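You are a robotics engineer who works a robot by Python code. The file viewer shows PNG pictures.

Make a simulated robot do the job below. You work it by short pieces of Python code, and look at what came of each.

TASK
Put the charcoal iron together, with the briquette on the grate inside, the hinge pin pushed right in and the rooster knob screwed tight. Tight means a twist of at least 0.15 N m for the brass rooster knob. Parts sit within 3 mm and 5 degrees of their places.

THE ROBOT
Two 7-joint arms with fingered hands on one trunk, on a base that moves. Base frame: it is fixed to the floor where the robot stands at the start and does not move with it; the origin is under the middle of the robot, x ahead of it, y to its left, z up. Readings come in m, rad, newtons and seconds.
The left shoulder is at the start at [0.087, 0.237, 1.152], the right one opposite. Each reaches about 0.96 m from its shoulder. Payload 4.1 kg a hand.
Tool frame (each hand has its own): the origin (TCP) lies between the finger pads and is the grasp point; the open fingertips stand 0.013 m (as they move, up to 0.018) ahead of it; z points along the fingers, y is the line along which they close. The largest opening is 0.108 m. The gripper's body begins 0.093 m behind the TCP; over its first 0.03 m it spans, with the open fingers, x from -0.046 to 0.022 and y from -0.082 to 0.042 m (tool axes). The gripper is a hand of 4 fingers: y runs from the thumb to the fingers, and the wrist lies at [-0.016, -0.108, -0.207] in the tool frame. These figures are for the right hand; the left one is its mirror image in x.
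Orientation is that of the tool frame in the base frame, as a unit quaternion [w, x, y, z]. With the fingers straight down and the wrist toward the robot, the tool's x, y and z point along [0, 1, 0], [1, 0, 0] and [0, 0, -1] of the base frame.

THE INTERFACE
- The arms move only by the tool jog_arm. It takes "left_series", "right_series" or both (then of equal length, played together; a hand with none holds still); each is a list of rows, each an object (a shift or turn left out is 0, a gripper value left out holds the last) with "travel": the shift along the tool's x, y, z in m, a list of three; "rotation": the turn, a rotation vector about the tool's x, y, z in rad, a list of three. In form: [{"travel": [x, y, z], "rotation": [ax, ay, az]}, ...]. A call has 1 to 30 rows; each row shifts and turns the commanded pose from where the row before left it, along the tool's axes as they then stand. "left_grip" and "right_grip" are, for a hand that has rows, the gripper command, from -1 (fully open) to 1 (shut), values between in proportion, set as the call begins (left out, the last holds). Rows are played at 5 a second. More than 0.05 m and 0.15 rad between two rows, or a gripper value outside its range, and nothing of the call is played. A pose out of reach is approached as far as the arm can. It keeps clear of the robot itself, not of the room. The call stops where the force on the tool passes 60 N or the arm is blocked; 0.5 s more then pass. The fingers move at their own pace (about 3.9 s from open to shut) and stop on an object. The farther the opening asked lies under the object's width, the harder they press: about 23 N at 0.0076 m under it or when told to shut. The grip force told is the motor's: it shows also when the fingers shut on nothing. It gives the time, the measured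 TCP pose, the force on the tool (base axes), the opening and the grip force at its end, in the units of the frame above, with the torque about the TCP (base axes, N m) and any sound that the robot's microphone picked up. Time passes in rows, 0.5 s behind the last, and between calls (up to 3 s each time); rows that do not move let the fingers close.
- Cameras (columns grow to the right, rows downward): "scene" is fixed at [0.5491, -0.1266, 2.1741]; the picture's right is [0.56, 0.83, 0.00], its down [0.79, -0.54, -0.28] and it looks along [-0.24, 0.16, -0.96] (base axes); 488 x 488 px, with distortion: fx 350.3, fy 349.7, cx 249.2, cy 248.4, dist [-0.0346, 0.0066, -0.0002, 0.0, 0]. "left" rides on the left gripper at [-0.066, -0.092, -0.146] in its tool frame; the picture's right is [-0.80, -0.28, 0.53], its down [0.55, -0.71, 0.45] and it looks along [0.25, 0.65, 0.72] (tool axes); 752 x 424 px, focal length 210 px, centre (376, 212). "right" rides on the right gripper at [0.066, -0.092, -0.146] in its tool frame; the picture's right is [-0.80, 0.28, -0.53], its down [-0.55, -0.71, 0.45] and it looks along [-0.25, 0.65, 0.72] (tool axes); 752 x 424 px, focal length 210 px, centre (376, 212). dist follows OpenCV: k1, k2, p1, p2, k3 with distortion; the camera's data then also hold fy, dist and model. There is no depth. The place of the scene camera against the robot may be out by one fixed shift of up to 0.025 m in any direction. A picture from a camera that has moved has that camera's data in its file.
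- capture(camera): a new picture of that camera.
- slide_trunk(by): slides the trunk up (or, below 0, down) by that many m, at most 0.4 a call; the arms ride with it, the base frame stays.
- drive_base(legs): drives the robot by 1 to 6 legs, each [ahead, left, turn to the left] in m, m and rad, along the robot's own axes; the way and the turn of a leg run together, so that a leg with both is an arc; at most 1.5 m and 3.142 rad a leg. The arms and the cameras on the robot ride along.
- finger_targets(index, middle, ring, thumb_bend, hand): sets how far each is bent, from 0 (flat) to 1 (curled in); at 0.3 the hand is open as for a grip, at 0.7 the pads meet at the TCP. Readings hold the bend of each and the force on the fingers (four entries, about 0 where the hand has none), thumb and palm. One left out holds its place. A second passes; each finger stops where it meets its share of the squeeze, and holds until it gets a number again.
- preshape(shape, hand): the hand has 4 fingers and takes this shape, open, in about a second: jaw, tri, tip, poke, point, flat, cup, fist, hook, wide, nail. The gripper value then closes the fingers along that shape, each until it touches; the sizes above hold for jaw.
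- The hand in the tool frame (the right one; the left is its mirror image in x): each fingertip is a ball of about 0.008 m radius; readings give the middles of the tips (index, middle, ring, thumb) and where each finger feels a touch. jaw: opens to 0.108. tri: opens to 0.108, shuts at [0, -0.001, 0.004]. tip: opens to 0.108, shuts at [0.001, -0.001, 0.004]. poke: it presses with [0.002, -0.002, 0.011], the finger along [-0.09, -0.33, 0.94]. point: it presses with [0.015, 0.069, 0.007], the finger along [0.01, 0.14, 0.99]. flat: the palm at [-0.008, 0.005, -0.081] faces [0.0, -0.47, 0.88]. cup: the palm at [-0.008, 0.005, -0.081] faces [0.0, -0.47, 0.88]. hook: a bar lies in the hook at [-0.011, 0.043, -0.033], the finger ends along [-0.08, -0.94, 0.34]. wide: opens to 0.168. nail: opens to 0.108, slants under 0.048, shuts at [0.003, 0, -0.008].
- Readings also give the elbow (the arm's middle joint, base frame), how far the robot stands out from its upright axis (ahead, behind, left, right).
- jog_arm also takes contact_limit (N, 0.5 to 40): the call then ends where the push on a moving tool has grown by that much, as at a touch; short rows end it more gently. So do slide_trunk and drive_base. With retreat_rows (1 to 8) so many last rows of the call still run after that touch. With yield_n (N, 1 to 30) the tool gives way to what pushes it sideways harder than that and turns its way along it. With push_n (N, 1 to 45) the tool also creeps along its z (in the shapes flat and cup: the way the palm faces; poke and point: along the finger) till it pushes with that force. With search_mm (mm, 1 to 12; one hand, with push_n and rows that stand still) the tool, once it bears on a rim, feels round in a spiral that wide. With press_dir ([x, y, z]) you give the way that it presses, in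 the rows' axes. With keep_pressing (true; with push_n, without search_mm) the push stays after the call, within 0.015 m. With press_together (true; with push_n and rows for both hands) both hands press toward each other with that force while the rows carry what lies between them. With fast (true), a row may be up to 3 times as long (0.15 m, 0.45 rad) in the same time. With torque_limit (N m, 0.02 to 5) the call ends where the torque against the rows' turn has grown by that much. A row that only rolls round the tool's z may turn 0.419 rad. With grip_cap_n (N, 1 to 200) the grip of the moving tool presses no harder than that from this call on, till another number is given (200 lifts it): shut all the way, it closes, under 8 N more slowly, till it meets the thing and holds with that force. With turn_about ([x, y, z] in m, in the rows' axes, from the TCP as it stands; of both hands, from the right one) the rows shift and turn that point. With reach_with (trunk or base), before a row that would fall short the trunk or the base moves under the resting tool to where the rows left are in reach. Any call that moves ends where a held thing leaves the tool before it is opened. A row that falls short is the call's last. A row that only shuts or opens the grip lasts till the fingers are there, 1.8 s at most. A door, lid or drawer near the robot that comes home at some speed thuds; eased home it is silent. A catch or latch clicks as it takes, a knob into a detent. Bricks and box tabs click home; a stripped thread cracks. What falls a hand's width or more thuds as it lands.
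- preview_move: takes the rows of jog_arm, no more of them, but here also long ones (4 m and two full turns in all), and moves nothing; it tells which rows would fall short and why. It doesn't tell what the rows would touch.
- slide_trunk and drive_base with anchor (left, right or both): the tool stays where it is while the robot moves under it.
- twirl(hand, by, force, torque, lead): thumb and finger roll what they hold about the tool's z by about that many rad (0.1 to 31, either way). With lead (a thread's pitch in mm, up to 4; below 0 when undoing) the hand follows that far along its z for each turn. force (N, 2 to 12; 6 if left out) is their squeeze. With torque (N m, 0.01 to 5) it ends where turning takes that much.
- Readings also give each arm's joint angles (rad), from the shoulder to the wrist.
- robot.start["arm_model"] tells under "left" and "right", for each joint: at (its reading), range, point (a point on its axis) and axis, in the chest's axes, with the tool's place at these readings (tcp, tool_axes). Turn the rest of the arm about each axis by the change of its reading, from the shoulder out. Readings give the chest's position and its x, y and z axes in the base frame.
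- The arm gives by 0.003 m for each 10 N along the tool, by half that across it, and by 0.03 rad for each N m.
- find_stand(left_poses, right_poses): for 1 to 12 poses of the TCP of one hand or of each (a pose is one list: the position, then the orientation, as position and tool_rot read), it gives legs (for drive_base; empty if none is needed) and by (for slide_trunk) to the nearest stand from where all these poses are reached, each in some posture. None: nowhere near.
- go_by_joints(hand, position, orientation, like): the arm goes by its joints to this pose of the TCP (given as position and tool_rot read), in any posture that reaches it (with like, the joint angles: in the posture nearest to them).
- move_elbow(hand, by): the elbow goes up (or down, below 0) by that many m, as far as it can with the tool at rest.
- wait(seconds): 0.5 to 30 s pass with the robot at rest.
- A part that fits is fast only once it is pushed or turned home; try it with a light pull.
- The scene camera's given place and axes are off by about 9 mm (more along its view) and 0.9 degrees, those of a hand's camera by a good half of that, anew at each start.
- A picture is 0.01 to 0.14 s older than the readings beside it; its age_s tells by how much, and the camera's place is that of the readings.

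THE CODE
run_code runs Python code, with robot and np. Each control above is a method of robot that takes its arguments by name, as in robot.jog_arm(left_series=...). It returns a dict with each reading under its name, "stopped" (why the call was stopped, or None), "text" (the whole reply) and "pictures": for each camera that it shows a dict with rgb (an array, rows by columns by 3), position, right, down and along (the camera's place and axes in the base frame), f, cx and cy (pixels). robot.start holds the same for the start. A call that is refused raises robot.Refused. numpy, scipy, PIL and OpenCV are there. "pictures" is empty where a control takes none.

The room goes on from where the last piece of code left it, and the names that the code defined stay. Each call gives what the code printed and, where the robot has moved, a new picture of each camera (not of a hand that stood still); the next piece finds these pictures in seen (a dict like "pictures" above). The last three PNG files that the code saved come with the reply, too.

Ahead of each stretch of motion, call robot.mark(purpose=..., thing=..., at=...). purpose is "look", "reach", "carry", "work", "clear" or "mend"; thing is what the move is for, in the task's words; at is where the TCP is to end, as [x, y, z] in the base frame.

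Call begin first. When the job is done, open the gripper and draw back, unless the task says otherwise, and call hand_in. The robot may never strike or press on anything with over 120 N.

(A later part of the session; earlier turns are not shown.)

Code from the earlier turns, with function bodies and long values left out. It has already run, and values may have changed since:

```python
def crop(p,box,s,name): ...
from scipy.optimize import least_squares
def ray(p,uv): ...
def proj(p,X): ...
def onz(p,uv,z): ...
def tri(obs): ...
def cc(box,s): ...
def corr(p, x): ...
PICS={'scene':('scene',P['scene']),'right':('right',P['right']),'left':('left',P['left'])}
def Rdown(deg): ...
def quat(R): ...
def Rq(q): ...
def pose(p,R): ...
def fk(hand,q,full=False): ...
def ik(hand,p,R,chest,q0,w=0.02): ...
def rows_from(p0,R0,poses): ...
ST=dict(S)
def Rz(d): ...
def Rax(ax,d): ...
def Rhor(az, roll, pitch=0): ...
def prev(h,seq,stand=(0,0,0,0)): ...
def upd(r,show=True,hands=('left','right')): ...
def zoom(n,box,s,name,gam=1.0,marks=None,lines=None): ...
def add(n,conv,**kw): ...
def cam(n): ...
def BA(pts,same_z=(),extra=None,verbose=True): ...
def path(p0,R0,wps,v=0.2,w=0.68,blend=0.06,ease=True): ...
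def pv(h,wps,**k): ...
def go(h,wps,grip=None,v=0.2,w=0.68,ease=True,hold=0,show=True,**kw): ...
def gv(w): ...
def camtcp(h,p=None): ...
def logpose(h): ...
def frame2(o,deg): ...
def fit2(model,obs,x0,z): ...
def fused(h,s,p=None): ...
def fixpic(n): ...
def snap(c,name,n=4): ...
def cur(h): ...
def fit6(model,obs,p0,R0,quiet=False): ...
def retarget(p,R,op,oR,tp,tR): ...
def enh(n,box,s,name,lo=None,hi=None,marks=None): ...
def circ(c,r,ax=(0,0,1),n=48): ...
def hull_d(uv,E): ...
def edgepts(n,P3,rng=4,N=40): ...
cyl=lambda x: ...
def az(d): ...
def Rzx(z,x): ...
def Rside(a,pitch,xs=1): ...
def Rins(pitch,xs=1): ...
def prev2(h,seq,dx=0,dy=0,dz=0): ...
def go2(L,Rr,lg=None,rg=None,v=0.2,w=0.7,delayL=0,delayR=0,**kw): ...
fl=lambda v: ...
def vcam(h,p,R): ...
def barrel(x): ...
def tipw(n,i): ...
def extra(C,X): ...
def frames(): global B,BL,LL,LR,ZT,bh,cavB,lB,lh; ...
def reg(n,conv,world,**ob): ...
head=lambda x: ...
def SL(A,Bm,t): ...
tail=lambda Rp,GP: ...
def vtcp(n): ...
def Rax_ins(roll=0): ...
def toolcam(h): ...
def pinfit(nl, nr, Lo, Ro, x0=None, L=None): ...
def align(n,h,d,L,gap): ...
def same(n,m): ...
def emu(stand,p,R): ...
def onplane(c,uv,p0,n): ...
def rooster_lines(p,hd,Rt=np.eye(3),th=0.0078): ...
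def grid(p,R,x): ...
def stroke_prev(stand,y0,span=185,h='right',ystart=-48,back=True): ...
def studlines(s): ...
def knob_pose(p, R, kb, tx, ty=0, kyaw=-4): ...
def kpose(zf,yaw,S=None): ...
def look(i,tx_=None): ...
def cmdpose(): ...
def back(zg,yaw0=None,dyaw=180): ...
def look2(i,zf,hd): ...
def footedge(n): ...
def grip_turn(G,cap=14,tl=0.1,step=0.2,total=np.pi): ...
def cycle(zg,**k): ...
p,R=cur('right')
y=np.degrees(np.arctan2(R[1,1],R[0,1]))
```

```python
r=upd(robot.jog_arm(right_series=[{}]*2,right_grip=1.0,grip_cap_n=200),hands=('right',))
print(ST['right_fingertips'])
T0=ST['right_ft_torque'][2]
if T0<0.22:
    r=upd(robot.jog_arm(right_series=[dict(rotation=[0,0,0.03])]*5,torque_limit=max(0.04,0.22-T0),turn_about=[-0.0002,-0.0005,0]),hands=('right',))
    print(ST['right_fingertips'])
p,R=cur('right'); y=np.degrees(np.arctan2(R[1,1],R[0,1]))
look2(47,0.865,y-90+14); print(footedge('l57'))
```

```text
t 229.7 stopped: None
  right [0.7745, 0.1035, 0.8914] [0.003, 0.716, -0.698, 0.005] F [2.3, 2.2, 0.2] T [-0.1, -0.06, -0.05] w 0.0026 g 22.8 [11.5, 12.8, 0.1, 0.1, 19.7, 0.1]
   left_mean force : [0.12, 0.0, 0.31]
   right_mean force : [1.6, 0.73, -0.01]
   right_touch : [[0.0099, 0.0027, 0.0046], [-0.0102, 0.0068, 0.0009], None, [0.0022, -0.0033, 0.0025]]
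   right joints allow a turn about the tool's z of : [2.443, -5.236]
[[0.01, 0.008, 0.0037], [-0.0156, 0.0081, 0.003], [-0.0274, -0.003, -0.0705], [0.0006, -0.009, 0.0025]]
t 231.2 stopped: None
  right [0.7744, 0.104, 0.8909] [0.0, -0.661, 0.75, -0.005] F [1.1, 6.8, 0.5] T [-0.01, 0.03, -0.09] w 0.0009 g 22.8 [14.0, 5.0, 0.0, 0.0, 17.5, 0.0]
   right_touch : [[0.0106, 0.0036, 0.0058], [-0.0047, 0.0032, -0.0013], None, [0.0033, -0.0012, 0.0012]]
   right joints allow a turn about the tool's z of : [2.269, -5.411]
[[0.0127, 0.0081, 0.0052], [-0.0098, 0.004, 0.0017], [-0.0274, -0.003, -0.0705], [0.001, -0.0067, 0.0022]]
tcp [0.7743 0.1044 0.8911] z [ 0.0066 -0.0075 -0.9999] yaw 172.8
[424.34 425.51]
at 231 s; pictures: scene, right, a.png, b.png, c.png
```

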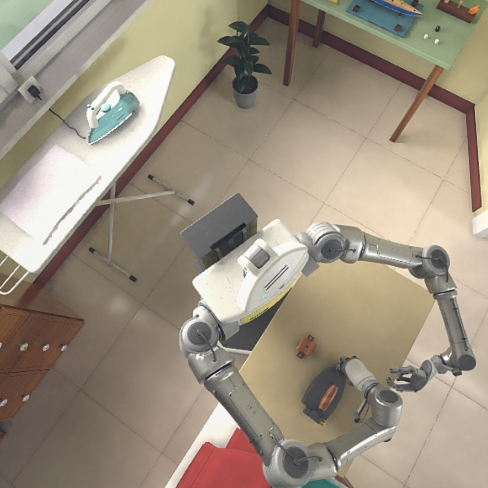

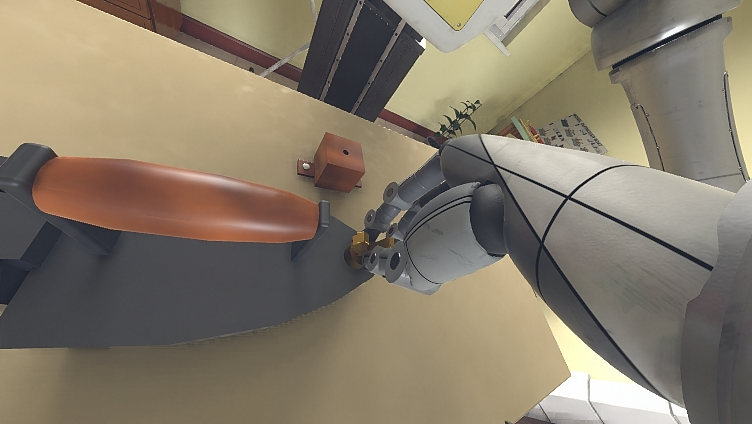

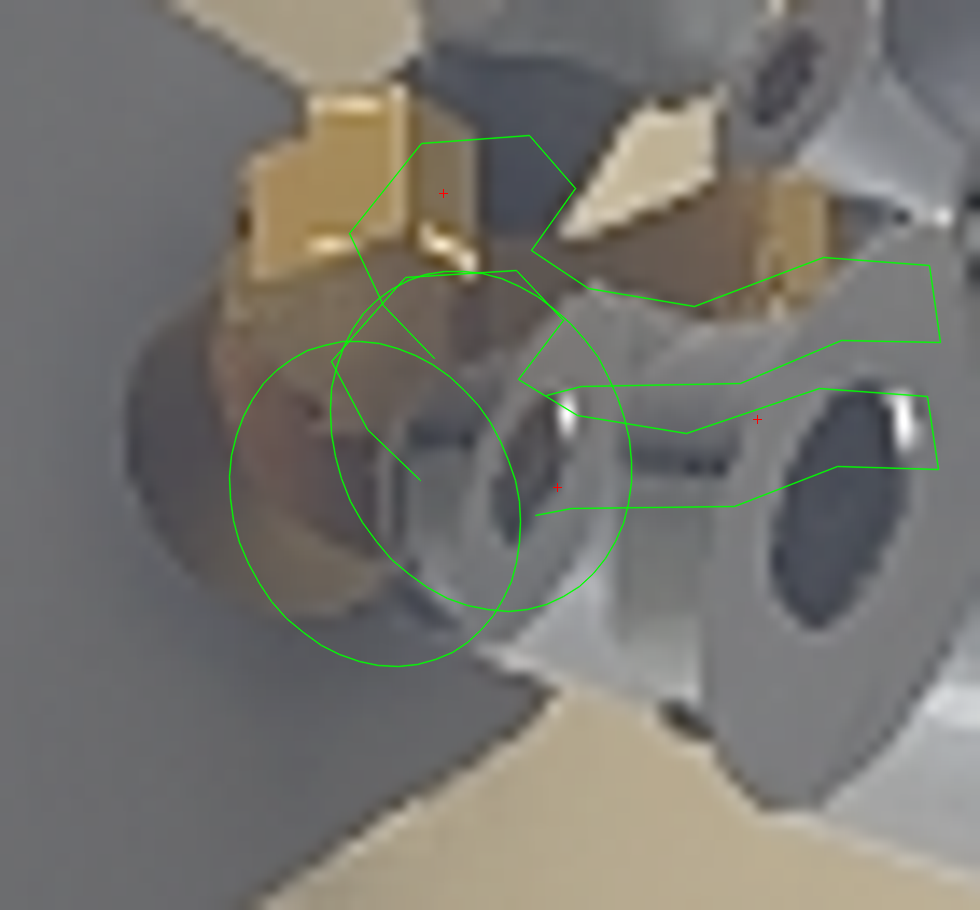

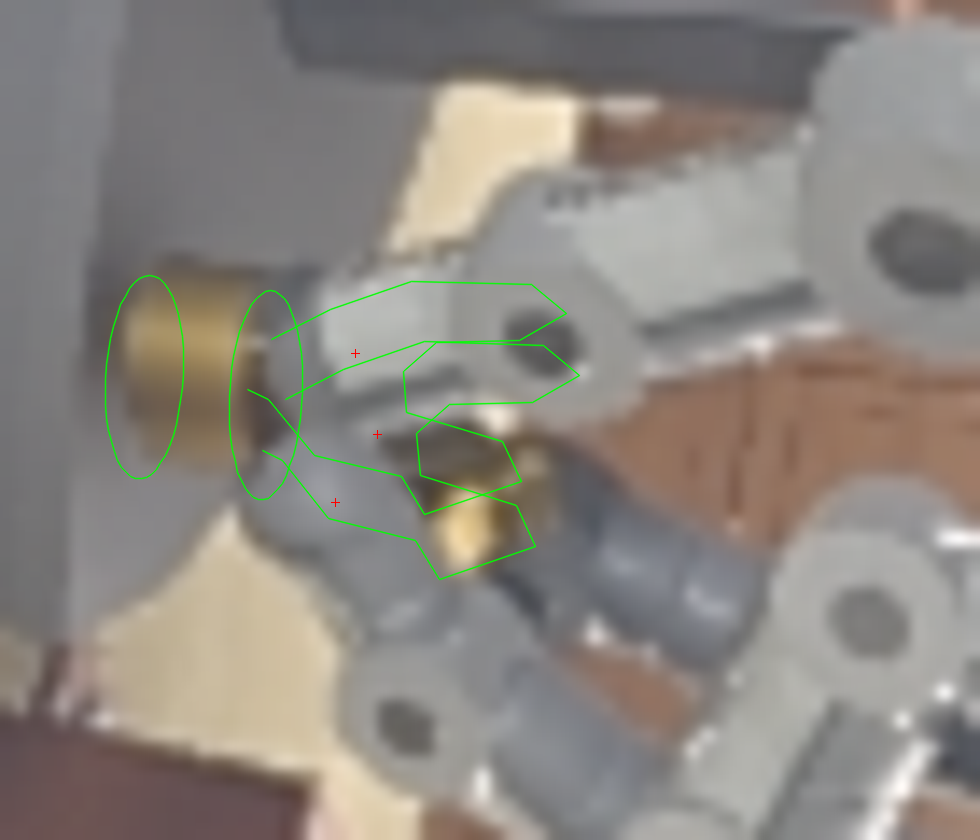

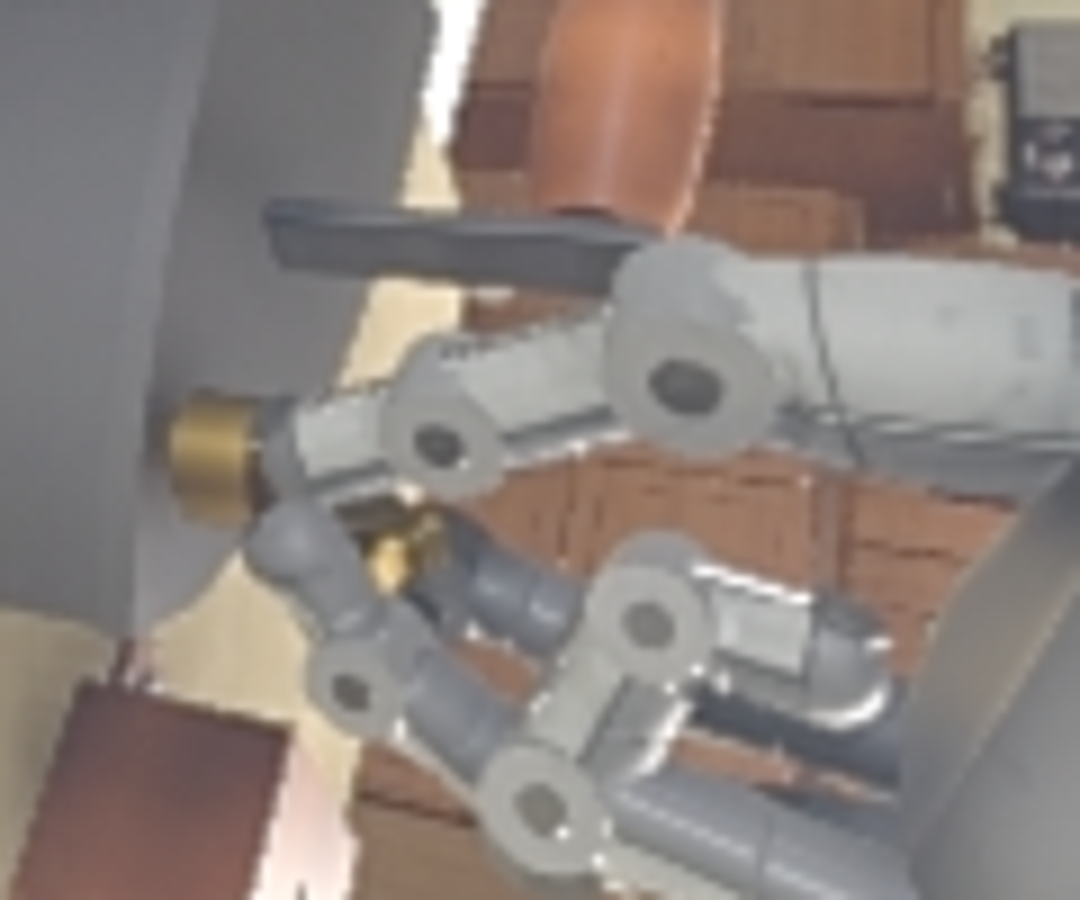

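```python
p,R=cur('right'); robot.mark(purpose='mend',thing='rooster knob',at=fl(p))
r=upd(robot.jog_arm(right_series=[{}],right_grip=gv(0.026),grip_cap_n=15),hands=('right',))
print(ST['right_fingertips'],ST['right_bend'])
p,R=cur('right'); y=np.degrees(np.arctan2(R[1,1],R[0,1]))
AX=np.array([0.7728,0.0975,0])
look2(48,0.865,y-90+14)
```

```text
t 233.3 stopped: None
  right [0.7739, 0.1035, 0.8911] [0.002, -0.661, 0.751, -0.005] F [0.0, -0.8, 0.4] T [0.0, -0.01, -0.03] w 0.0282 g 0.1 [0.1, 0.0, 0.0, 0.0, 0.1, 0.0]
   left_mean force : [0.1, -0.1, -0.07]
   right_mean force : [0.31, 1.31, -0.31]
   right joints allow a turn about the tool's z of : [2.269, -5.411]
[[0.0089, 0.0197, 0.0037], [-0.0103, 0.0213, 0.0042], [-0.027, -0.0081, -0.0598], [-0.0011, -0.0217, 0.0035]] [0.61, 0.6, 0.95, 0.59]
tcp [0.7738 0.1037 0.8913] z [ 0.0096 -0.0049 -0.9999] yaw 172.7
at 233 s; pictures: scene, right, a.png, b.png, c.png
```

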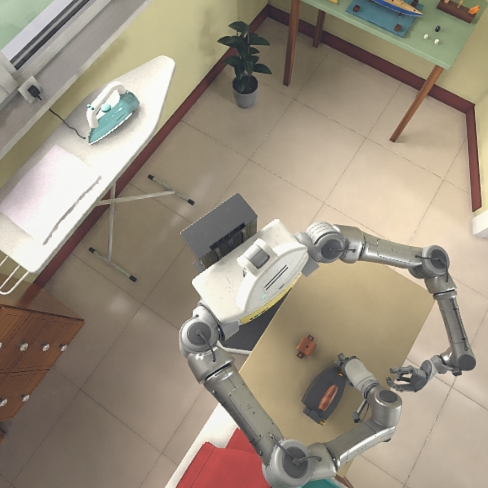

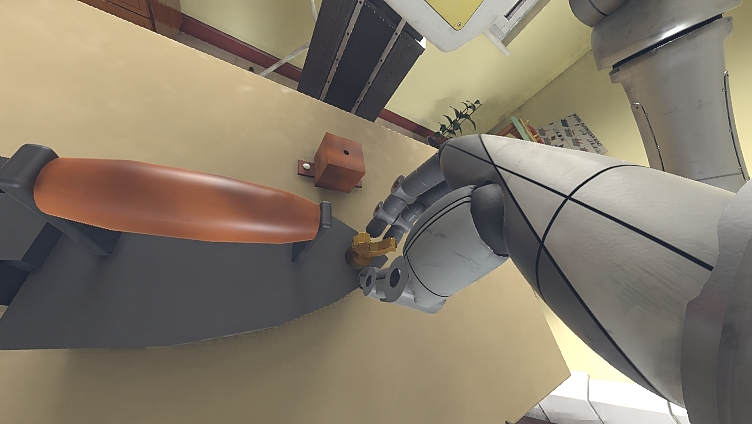

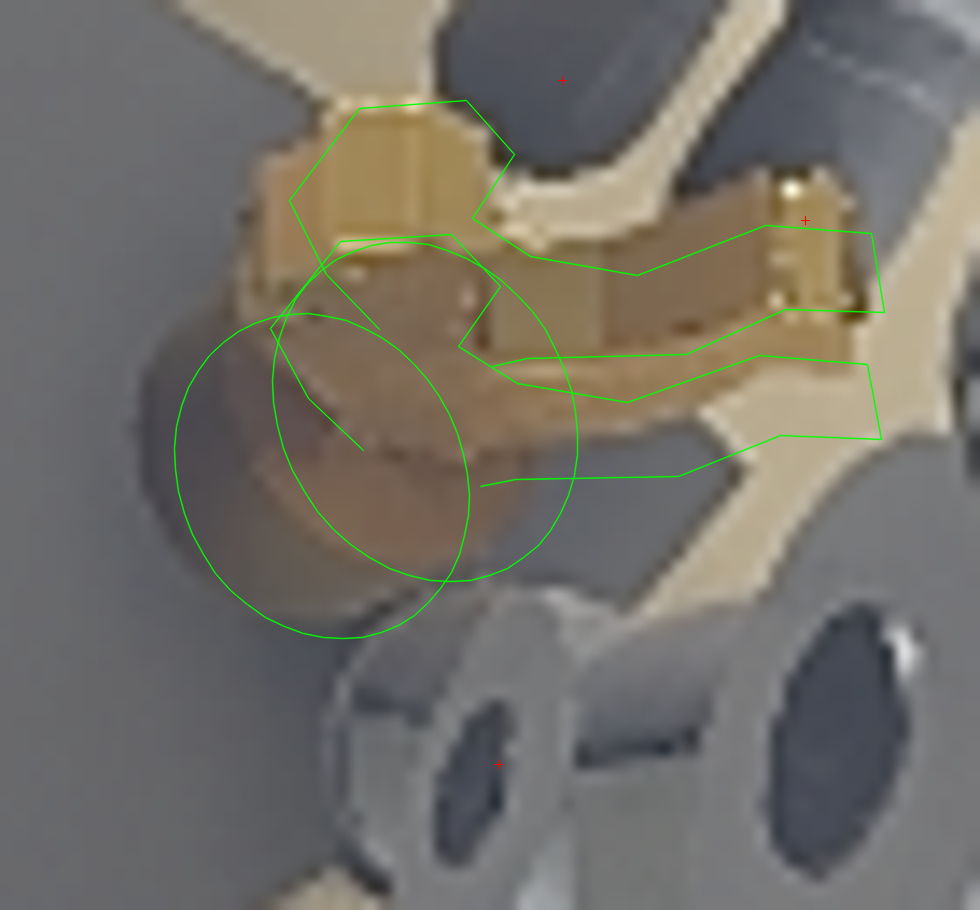

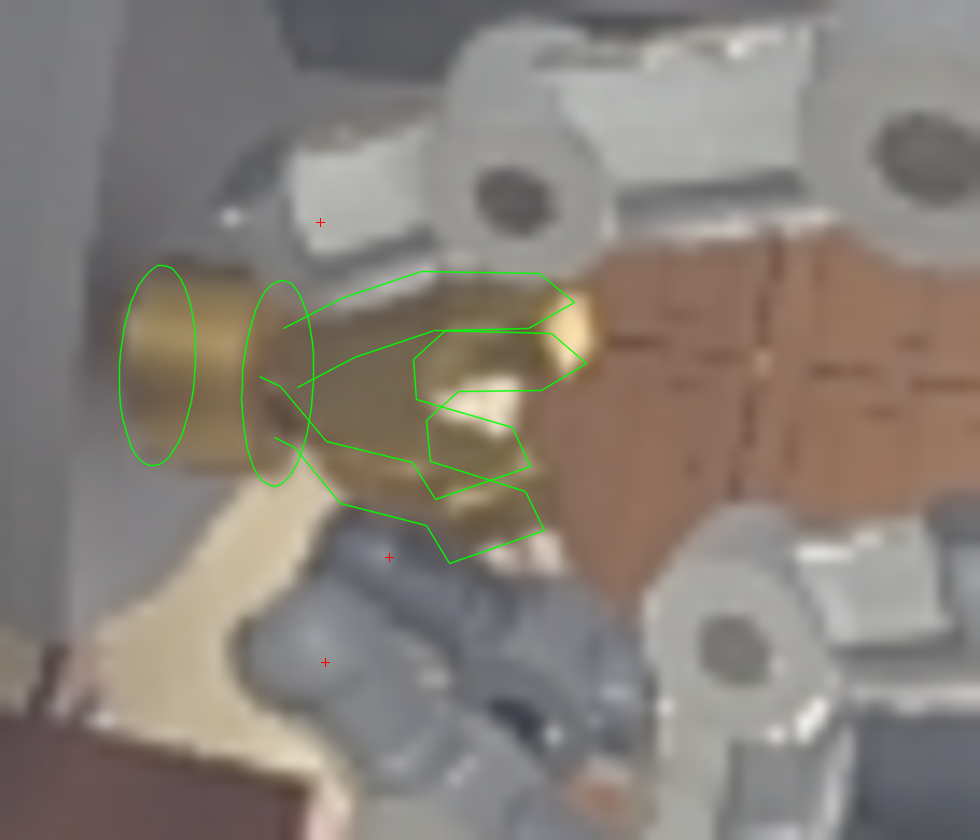

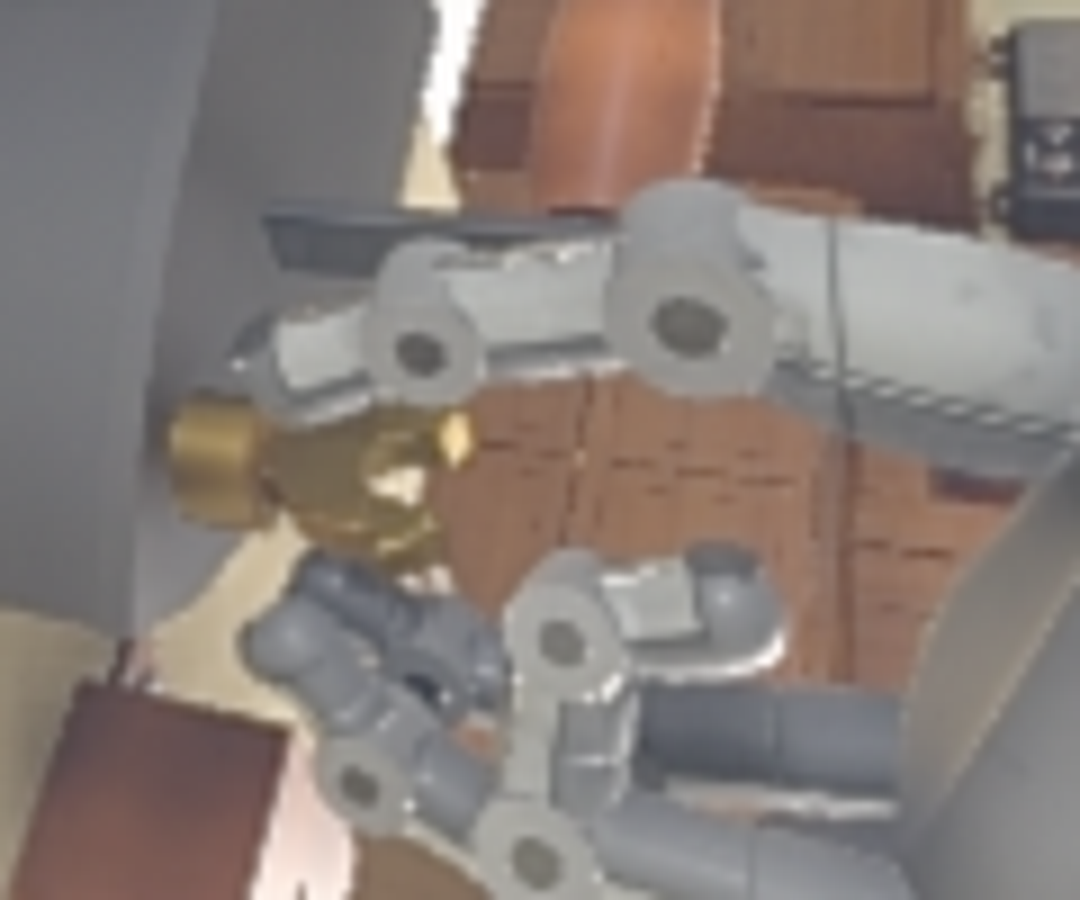

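```python
snap('right','r49',n=12); snap('left','l59',n=12)
c_=cc((335,225),14); C=cam('r49')
E=np.array([c_(*u) for u in[(138,420),(150,352),(200,305),(165,520),(230,595),(310,618),(530,480),(490,545),(420,578)]])
nearp=[(410,250),(492,345),(606,345),(775,305),(843,308)]; farp=[(408,103),(490,246),(603,243),(770,175),(832,175)]
ZF=0.865
def res(x):
    ax=np.array([x[0],x[1],ZF]); Rm=Rz(x[2]); th=x[3]
    o=list(hull_d(proj(C,np.r_[circ(ax,0.0105),circ(ax+[0,0,0.0135],0.0105)]),E))
    for i,(a,b) in enumerate(zip(nearp,farp)):
        u,z=x[4+2*i:6+2*i]
        o+=list(proj(C,ax+Rm@np.array([u,-th/2,z]))-c_(*a))+list(proj(C,ax+Rm@np.array([u,th/2,z]))-c_(*b))
    o+=[(x[5]-0.042)/0.002,(x[9]-0.028)/0.002,(x[11]-0.042)/0.002]
    return np.array(o)
x0=np.r_[0.772,0.096,100,0.008,-0.014,0.042,-0.007,0.03,-0.002,0.028,0.007,0.041,0.012,0.043]
o=least_squares(res,x0,x_scale=np.r_[.001,.001,1,[.001]*11]); print(o.x,o.fun.round(1))
AX=np.r_[o.x[:2],0]; KH=o.x[2]; TH=o.x[3]
def fgrid(s):
    ax=AX+[0,0,ZF]; Rm=Rz(KH); L=[]
    for u in np.arange(-0.02,0.0201,0.005): L.append(np.array([ax+Rm@np.array([u,s*TH/2,z]) for z in(0.015,0.045)]))
    for z in np.arange(0.015,0.0451,0.005): L.append(np.array([ax+Rm@np.array([u,s*TH/2,z]) for u in(-0.02,0.02)]))
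    return L
zoom('r49',(338,225,404,275),15,'a.png',gam=0.7,lines=fgrid(-1)+[circ(AX+[0,0,ZF],0.0105)])
zoom('r49',(338,225,404,275),15,'b.png',gam=0.7)
zoom('l59',(418,265,463,300),22,'c.png',gam=0.7,lines=fgrid(-1)+[circ(AX+[0,0,ZF],0.0105)])
p,R=PICS['r49'][1]['tcp'],PICS['r49'][1]['R']; print(R.T@(AX+[0,0,ZF]-p))
```

```text
[  0.7723   0.0948 106.5213   0.0071  -0.0145   0.0418  -0.0019   0.0285   0.0045   0.0301   0.0081   0.0417   0.0116   0.0429] [ 0.1  0.6  0.3 -0.2  0.1  0.2  0.   0.8  0.4  0.1 -0.7 -0.1  0.6  0.2  0.8 -0.2 -0.7  0.1  1.1 -0.3 -0.1  0.3 -0.4 -0.3  0.2  0.1 -0.4 -0.1  0.4
 -0.1  1.  -0.1]
[0.0089 0.0007 0.0263]
at 233 s; pictures: a.png, b.png, c.png
```

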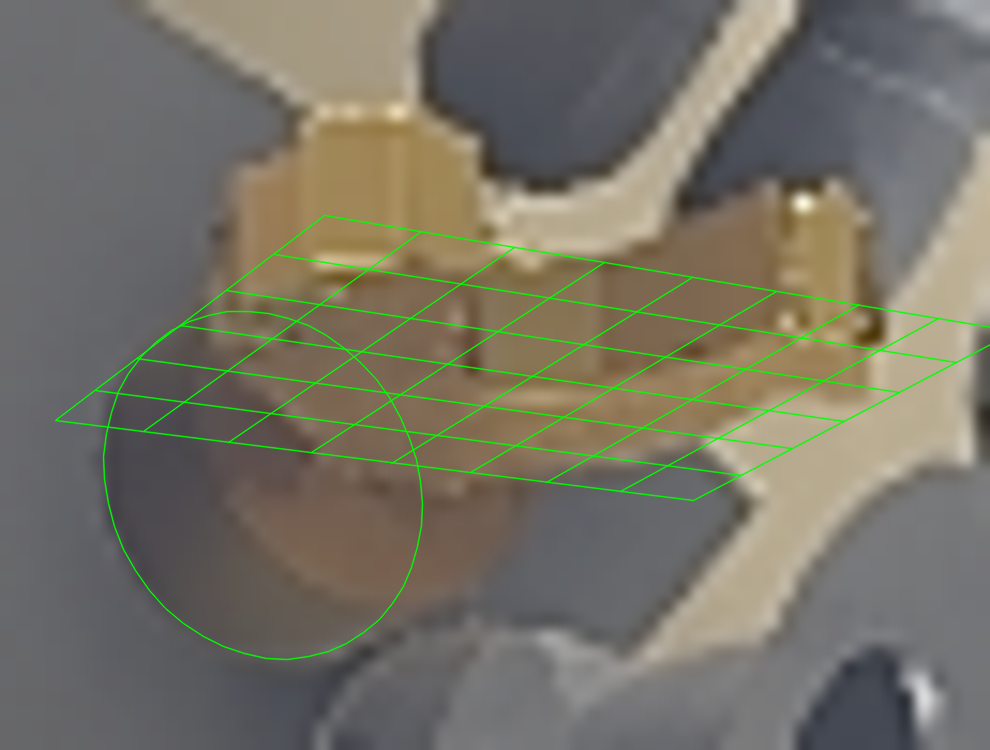

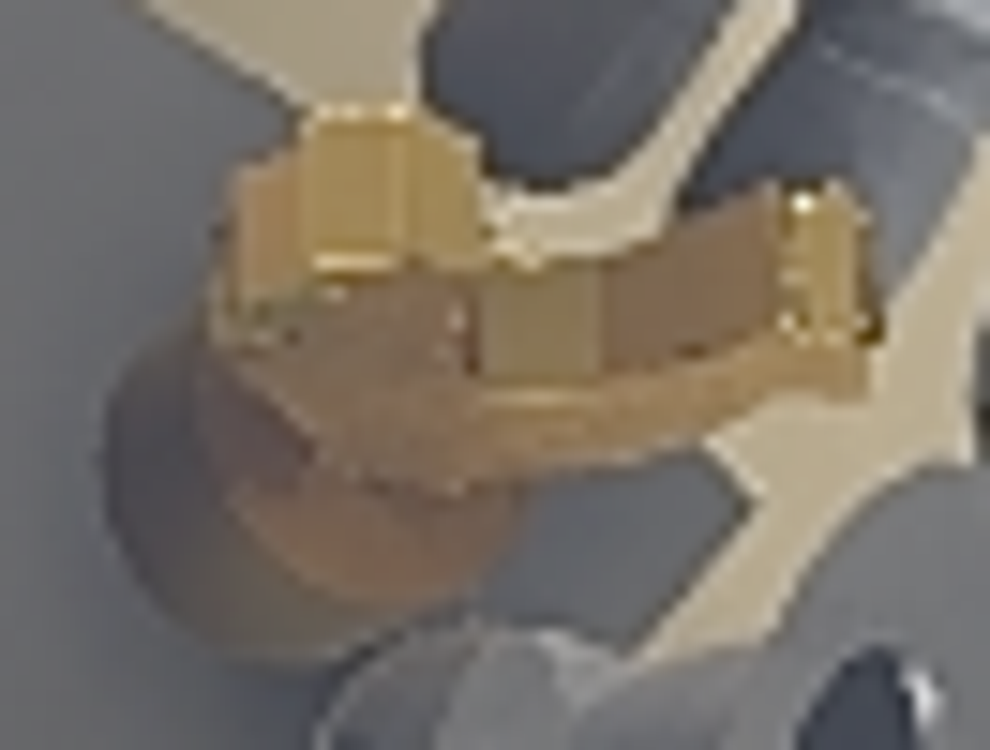

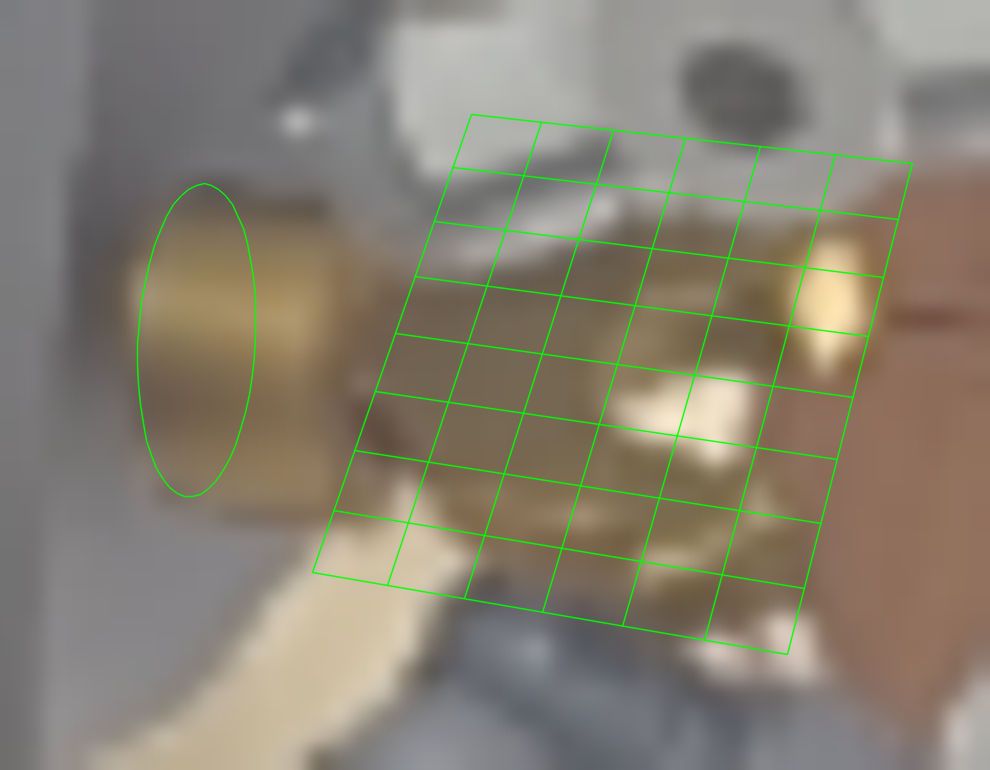

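```python
c15=cc((338,225),15); Rm=Rz(KH); ax=AX+[0,0,ZF]
for u in[(215,345),(315,440),(470,490),(560,470),(705,440),(770,398),(865,395),(480,375),(478,270),(240,310)]:
    print(u,(1000*Rm.T@(onplane(C,c15(*u),ax-Rm[:,1]*TH/2,Rm[:,1])-ax)).round(1))
Rg=Rdown(KH+90-12)
G=ax+Rm@np.array([-0.001,0,0.0302])-Rg@np.array([-0.0045,-0.0007,0]); print(G)
robot.mark(purpose='mend',thing='rooster knob',at=fl(G))
rows=rows_from(p,R,[(p+(G-p)*t,SL(R,Rg,t)) for t in(0.15,0.45,0.8,1)])
r=upd(robot.jog_arm(right_series=rows,contact_limit=3),hands=('right',))
def rooster_lines(p,hd,Rt=np.eye(3),th=0.0071):
    Rm=Rt@Rz(hd)
    ol=np.array([(-4,13.5),(-6,17),(-16.5,29),(-18,36),(-14.5,41.8),(-10,41),(-7,33),(-2,28.5),(4.5,30),(8,41.7),(11.6,43),(16,37),(11.5,33.5),(12.3,26),(9.5,18),(6,13.5)])/1000
    Ls=[p+np.c_[ol[:,0],np.full(len(ol),s*th/2),ol[:,1]]@Rm.T for s in(-1,1)]
    return Ls+[p+circ([0,0,0],0.0105)@Rm.T,p+circ([0,0,0.0135],0.0105)@Rm.T]
look2(50,ZF,KH)
```

```text
(215, 345) [-17.2  -3.5  28.2]
(315, 440) [-5.8 -3.5 17. ]
(470, 490) [ 6.6 -3.5 12.3]
(560, 470) [ 9.5 -3.5 17.2]
(705, 440) [14.4 -3.5 24.6]
(770, 398) [13.8 -3.5 31.7]
(865, 395) [18.5 -3.5 34. ]
(480, 375) [-2.6 -3.5 29.2]
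(478, 270) [-10.2  -3.5  41.9]
(240, 310) [-18.3  -3.5  33. ]
[0.7722 0.0893 0.8952]
t 234.5 stopped: None
  right [0.772, 0.089, 0.8972] [0.001, 0.737, -0.676, -0.001] F [0.4, -0.6, 0.1] T [0.0, -0.02, 0.01] w 0.0277 g 0.1 [0.0, 0.0, 0.1, 0.1, 0.0, 0.0]
   right joints allow a turn about the tool's z of : [2.618, -5.411]
tcp [0.7715 0.0891 0.8968] z [-0.0028 -0.0001 -1.    ] yaw -175.1
at 234 s; pictures: scene, right, a.png, b.png, c.png
```

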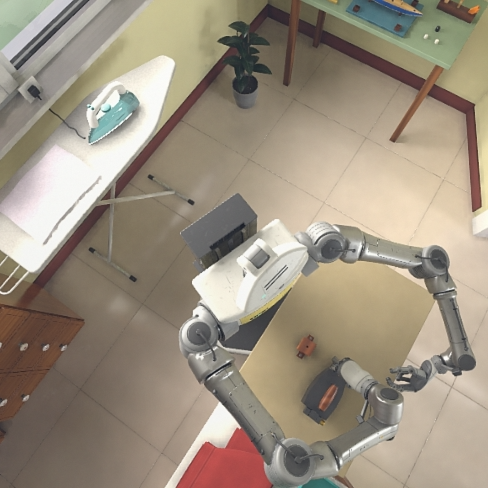

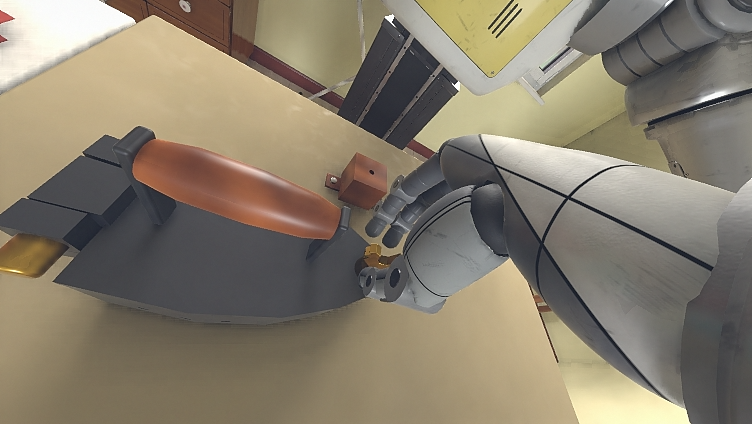

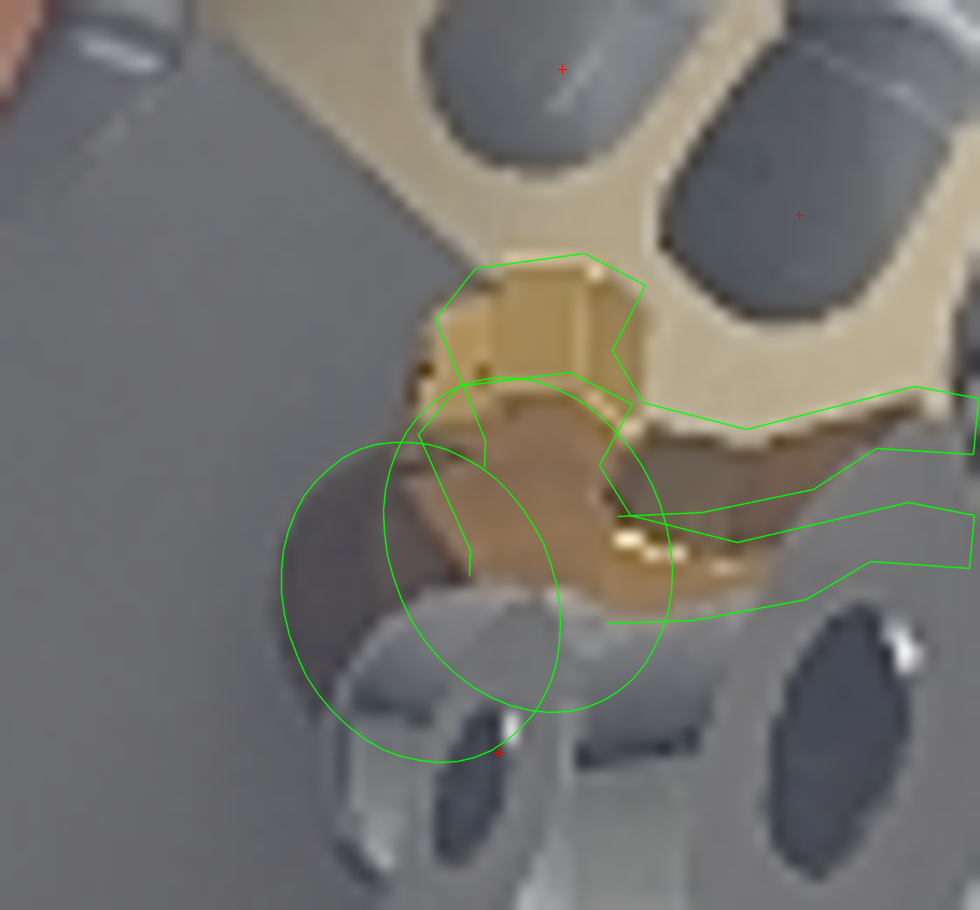

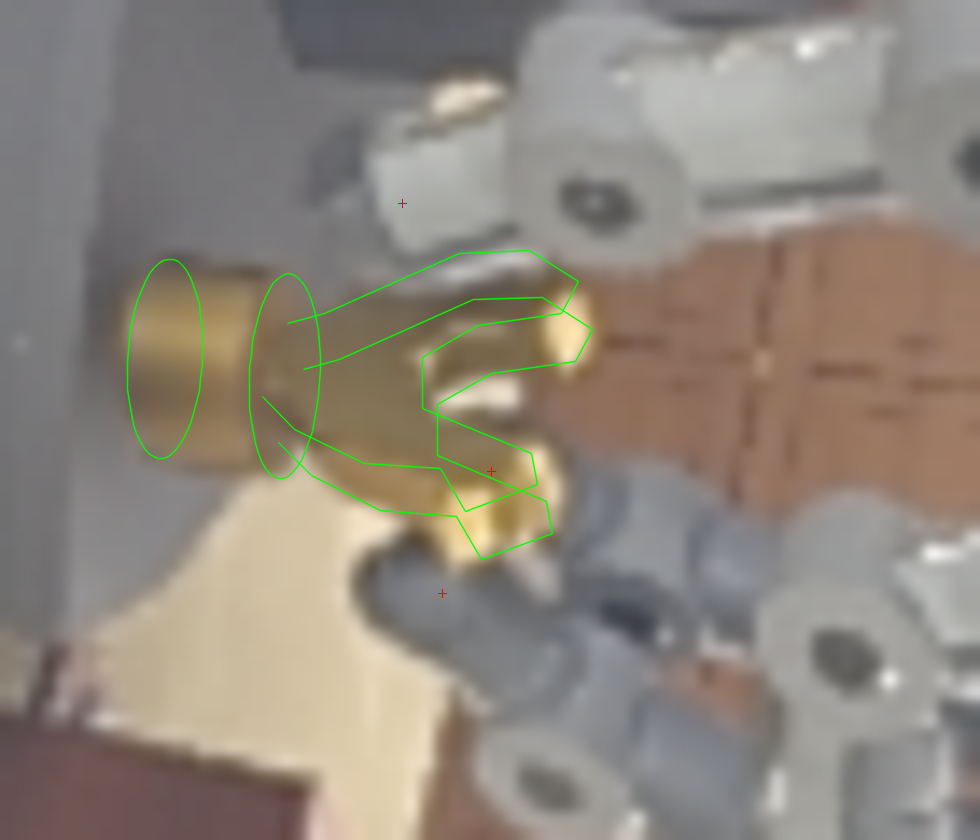

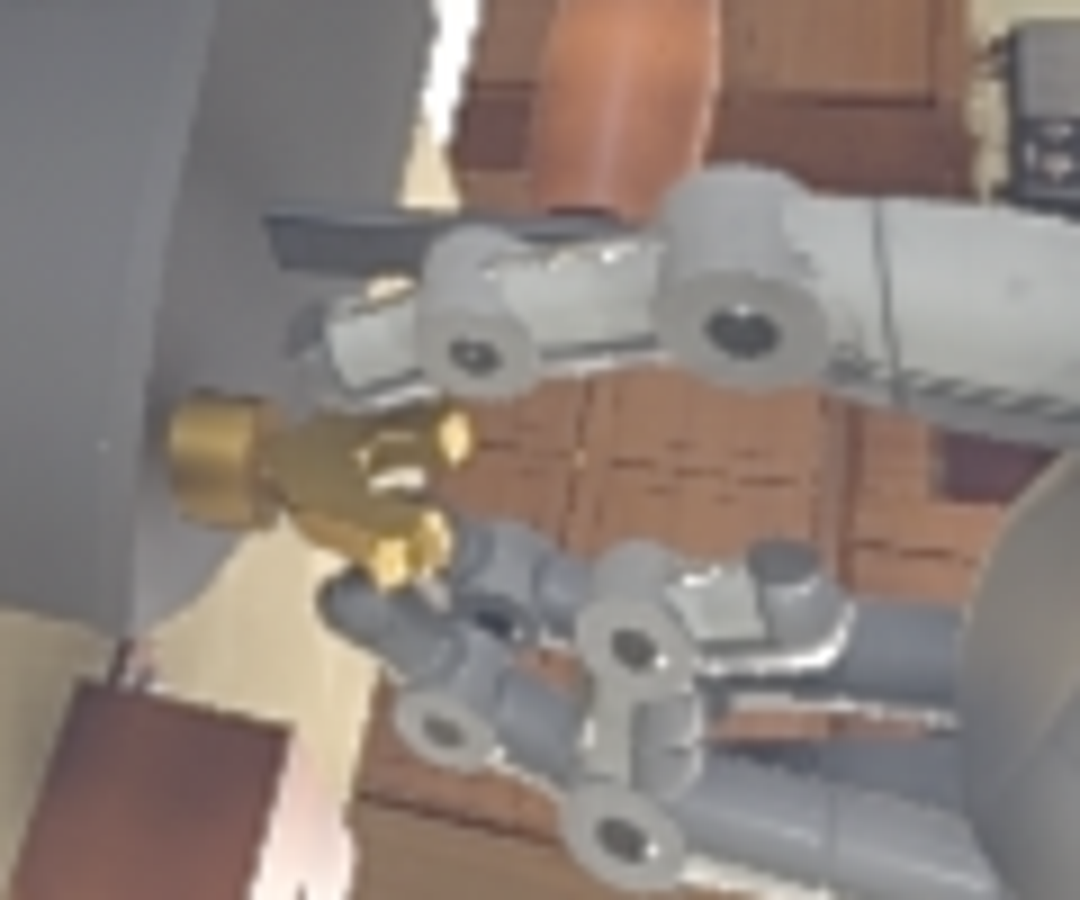

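```python
robot.mark(purpose='work',thing='rooster knob',at=fl(G))
r=upd(robot.jog_arm(right_series=[{'travel':[-0.0005,-0.001,0.002]}]),hands=('right',))
r=upd(robot.finger_targets(middle=0.8,thumb_bend=0.8,hand='right'),hands=('right',))
print(ST['right_fingertips'],ST['right_bend']); print(r['text'].split('time_s')[0])
look2(51,ZF,KH)
```

```text
t 235.0 stopped: None
  right [0.7724, 0.0888, 0.8956] [0.002, 0.736, -0.676, -0.001] F [-0.4, 0.5, -0.2] T [0.02, -0.04, -0.03] w 0.0277 g 0.1 [0.0, 0.0, 0.0, 0.1, 0.0, 0.0]
   right joints allow a turn about the tool's z of : [2.618, -5.411]
t 236.1 stopped: None
  right [0.775, 0.0915, 0.8924] [0.001, 0.738, -0.675, 0.0] F [5.9, 1.5, -0.9] T [0.01, -0.04, 0.11] w 0.0164 g 10.4 [0.0, 7.4, 0.1, 0.0, 12.7, 0.0]
   left_mean force : [-0.16, 0.14, 0.04]
   right_mean force : [3.07, 0.62, 0.02]
   right_touch : [None, [-0.0108, 0.0054, 0.0007], None, [0.0022, -0.0039, 0.0011]]
[[0.0089, 0.0197, 0.0037], [-0.0111, 0.0115, 0.0015], [-0.027, -0.0081, -0.0598], [0.0009, -0.01, 0.0013]] [0.61, 0.7, 0.95, 0.66]

tcp [0.7755 0.0899 0.8936] z [-0.0013 -0.0015 -1.    ] yaw -174.9
at 236 s; pictures: scene, right, a.png, b.png, c.png
```

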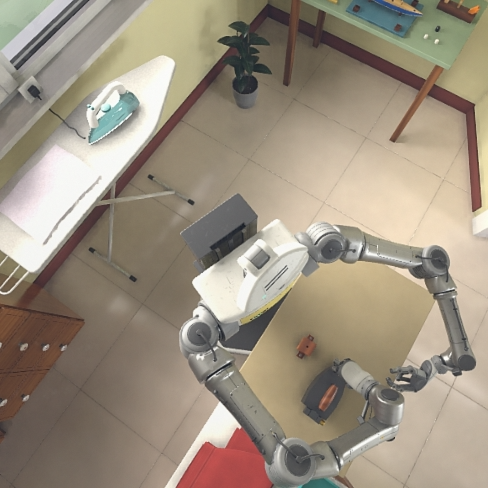

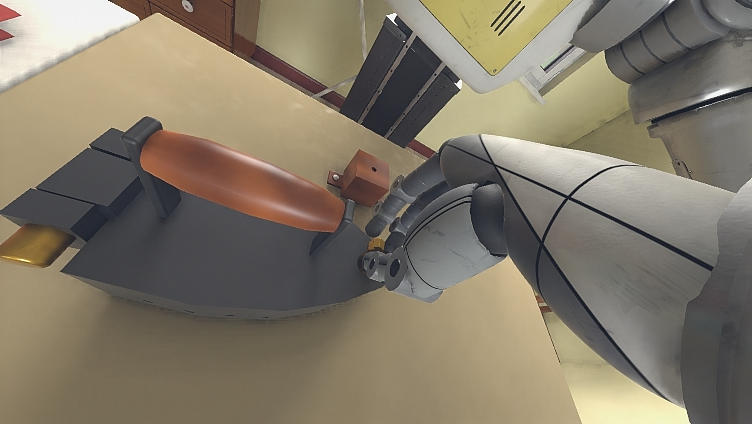

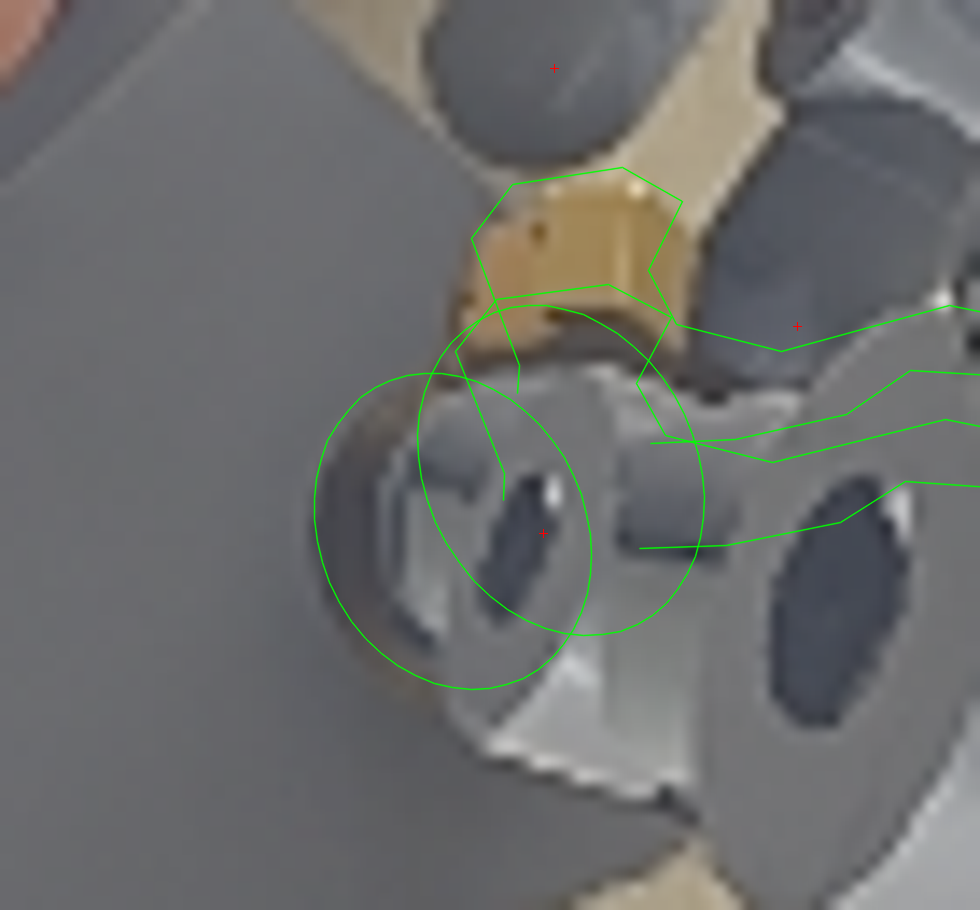

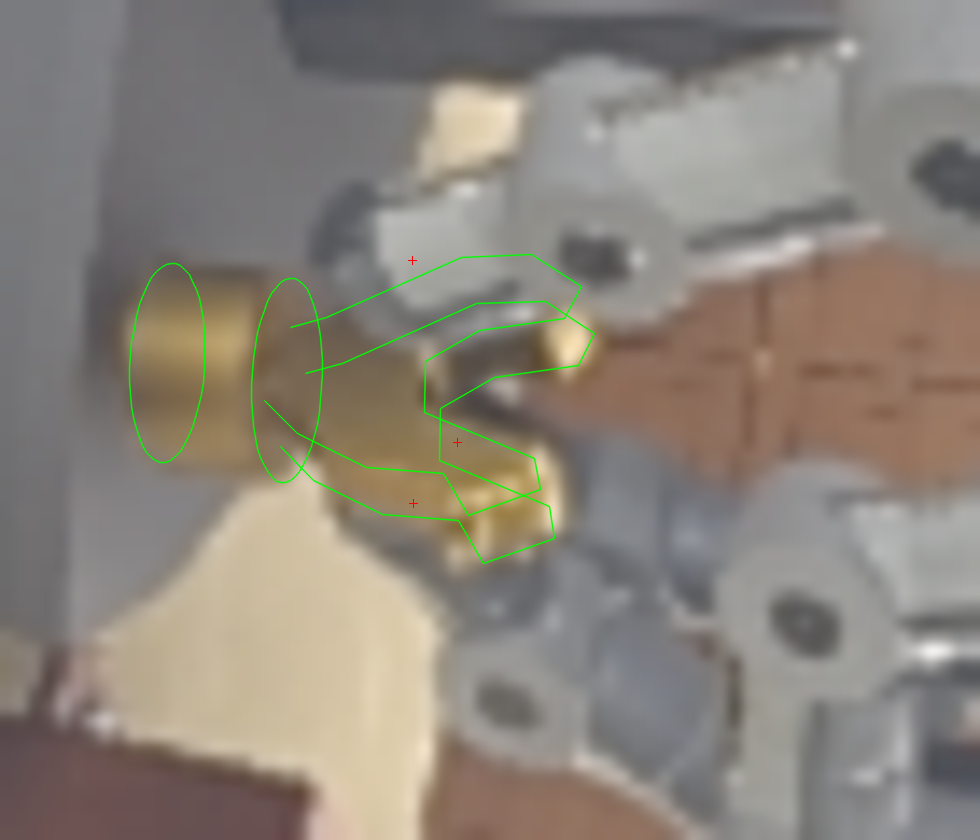

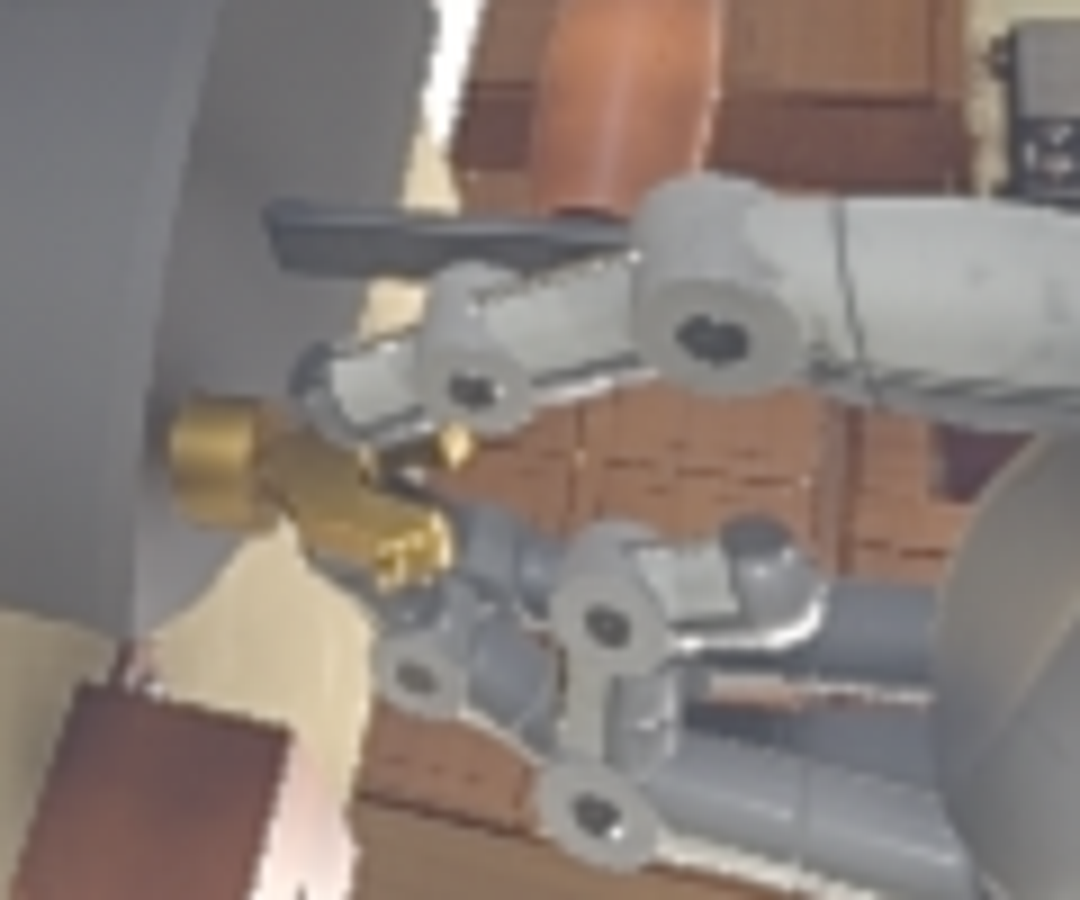

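```python
def ktorque():
    p,R=cur('right'); a=R.T@(AX+[0,0,ZF]-p)
    F=np.array(ST['right_ft_force']); T=np.array(ST['right_ft_torque'])
    ta=T[2]+np.cross(p-(AX+[0,0,p[2]]),F)[2]
    tc=ST.get('right_touch'); ff=ST['right_finger forces']
    tn=(a[0]-tc[1][0])*ff[1]+(tc[3][0]-a[0])*ff[4] if tc and tc[1] and tc[3] else None
    print('axis in tool',a,'torque about axis (sensor)',round(ta,3),'from finger forces',tn, 'tips',ST['right_fingertips'],ST['right_bend'])
ktorque()
r=upd(robot.jog_arm(right_series=[dict(rotation=[0,0,0.03],travel=[0,-0.0005,0.0001])]*4,turn_about=[-0.005,0.001,0],torque_limit=0.12),hands=('right',))
ktorque()
look2(52,ZF,KH)
```

```text
axis in tool [-0.0053  0.0027  0.0286] torque about axis (sensor) 0.144 from finger forces 0.1357890844745393 tips [[0.0089, 0.0197, 0.0037], [-0.0111, 0.0115, 0.0015], [-0.027, -0.0081, -0.0598], [0.0009, -0.01, 0.0013]] [0.61, 0.7, 0.95, 0.66]
t 237.1 stopped: None
  right [0.7752, 0.0914, 0.8922] [-0.002, -0.698, 0.716, 0.001] F [2.4, -1.1, 0.3] T [-0.01, -0.02, 0.19] w 0.0159 g 10.4 [0.0, 9.6, 0.1, 0.1, 12.1, 0.1]
   right_touch : [None, [-0.0122, 0.0087, 0.0013], None, [0.0016, -0.0037, 0.0002]]
   right joints allow a turn about the tool's z of : [2.443, -5.585]
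axis in tool [-0.0045  0.0031  0.0277] torque about axis (sensor) 0.198 from finger forces 0.1477278590035384 tips [[0.0089, 0.0197, 0.0037], [-0.0112, 0.0125, 0.0006], [-0.027, -0.0081, -0.0598], [0.0009, -0.0087, 0.0008]] [0.61, 0.69, 0.95, 0.66]
tcp [0.7753 0.0903 0.8927] z [-0.0043 -0.0014 -1.    ] yaw 178.5
at 237 s; pictures: scene, right, a.png, b.png, c.png
```

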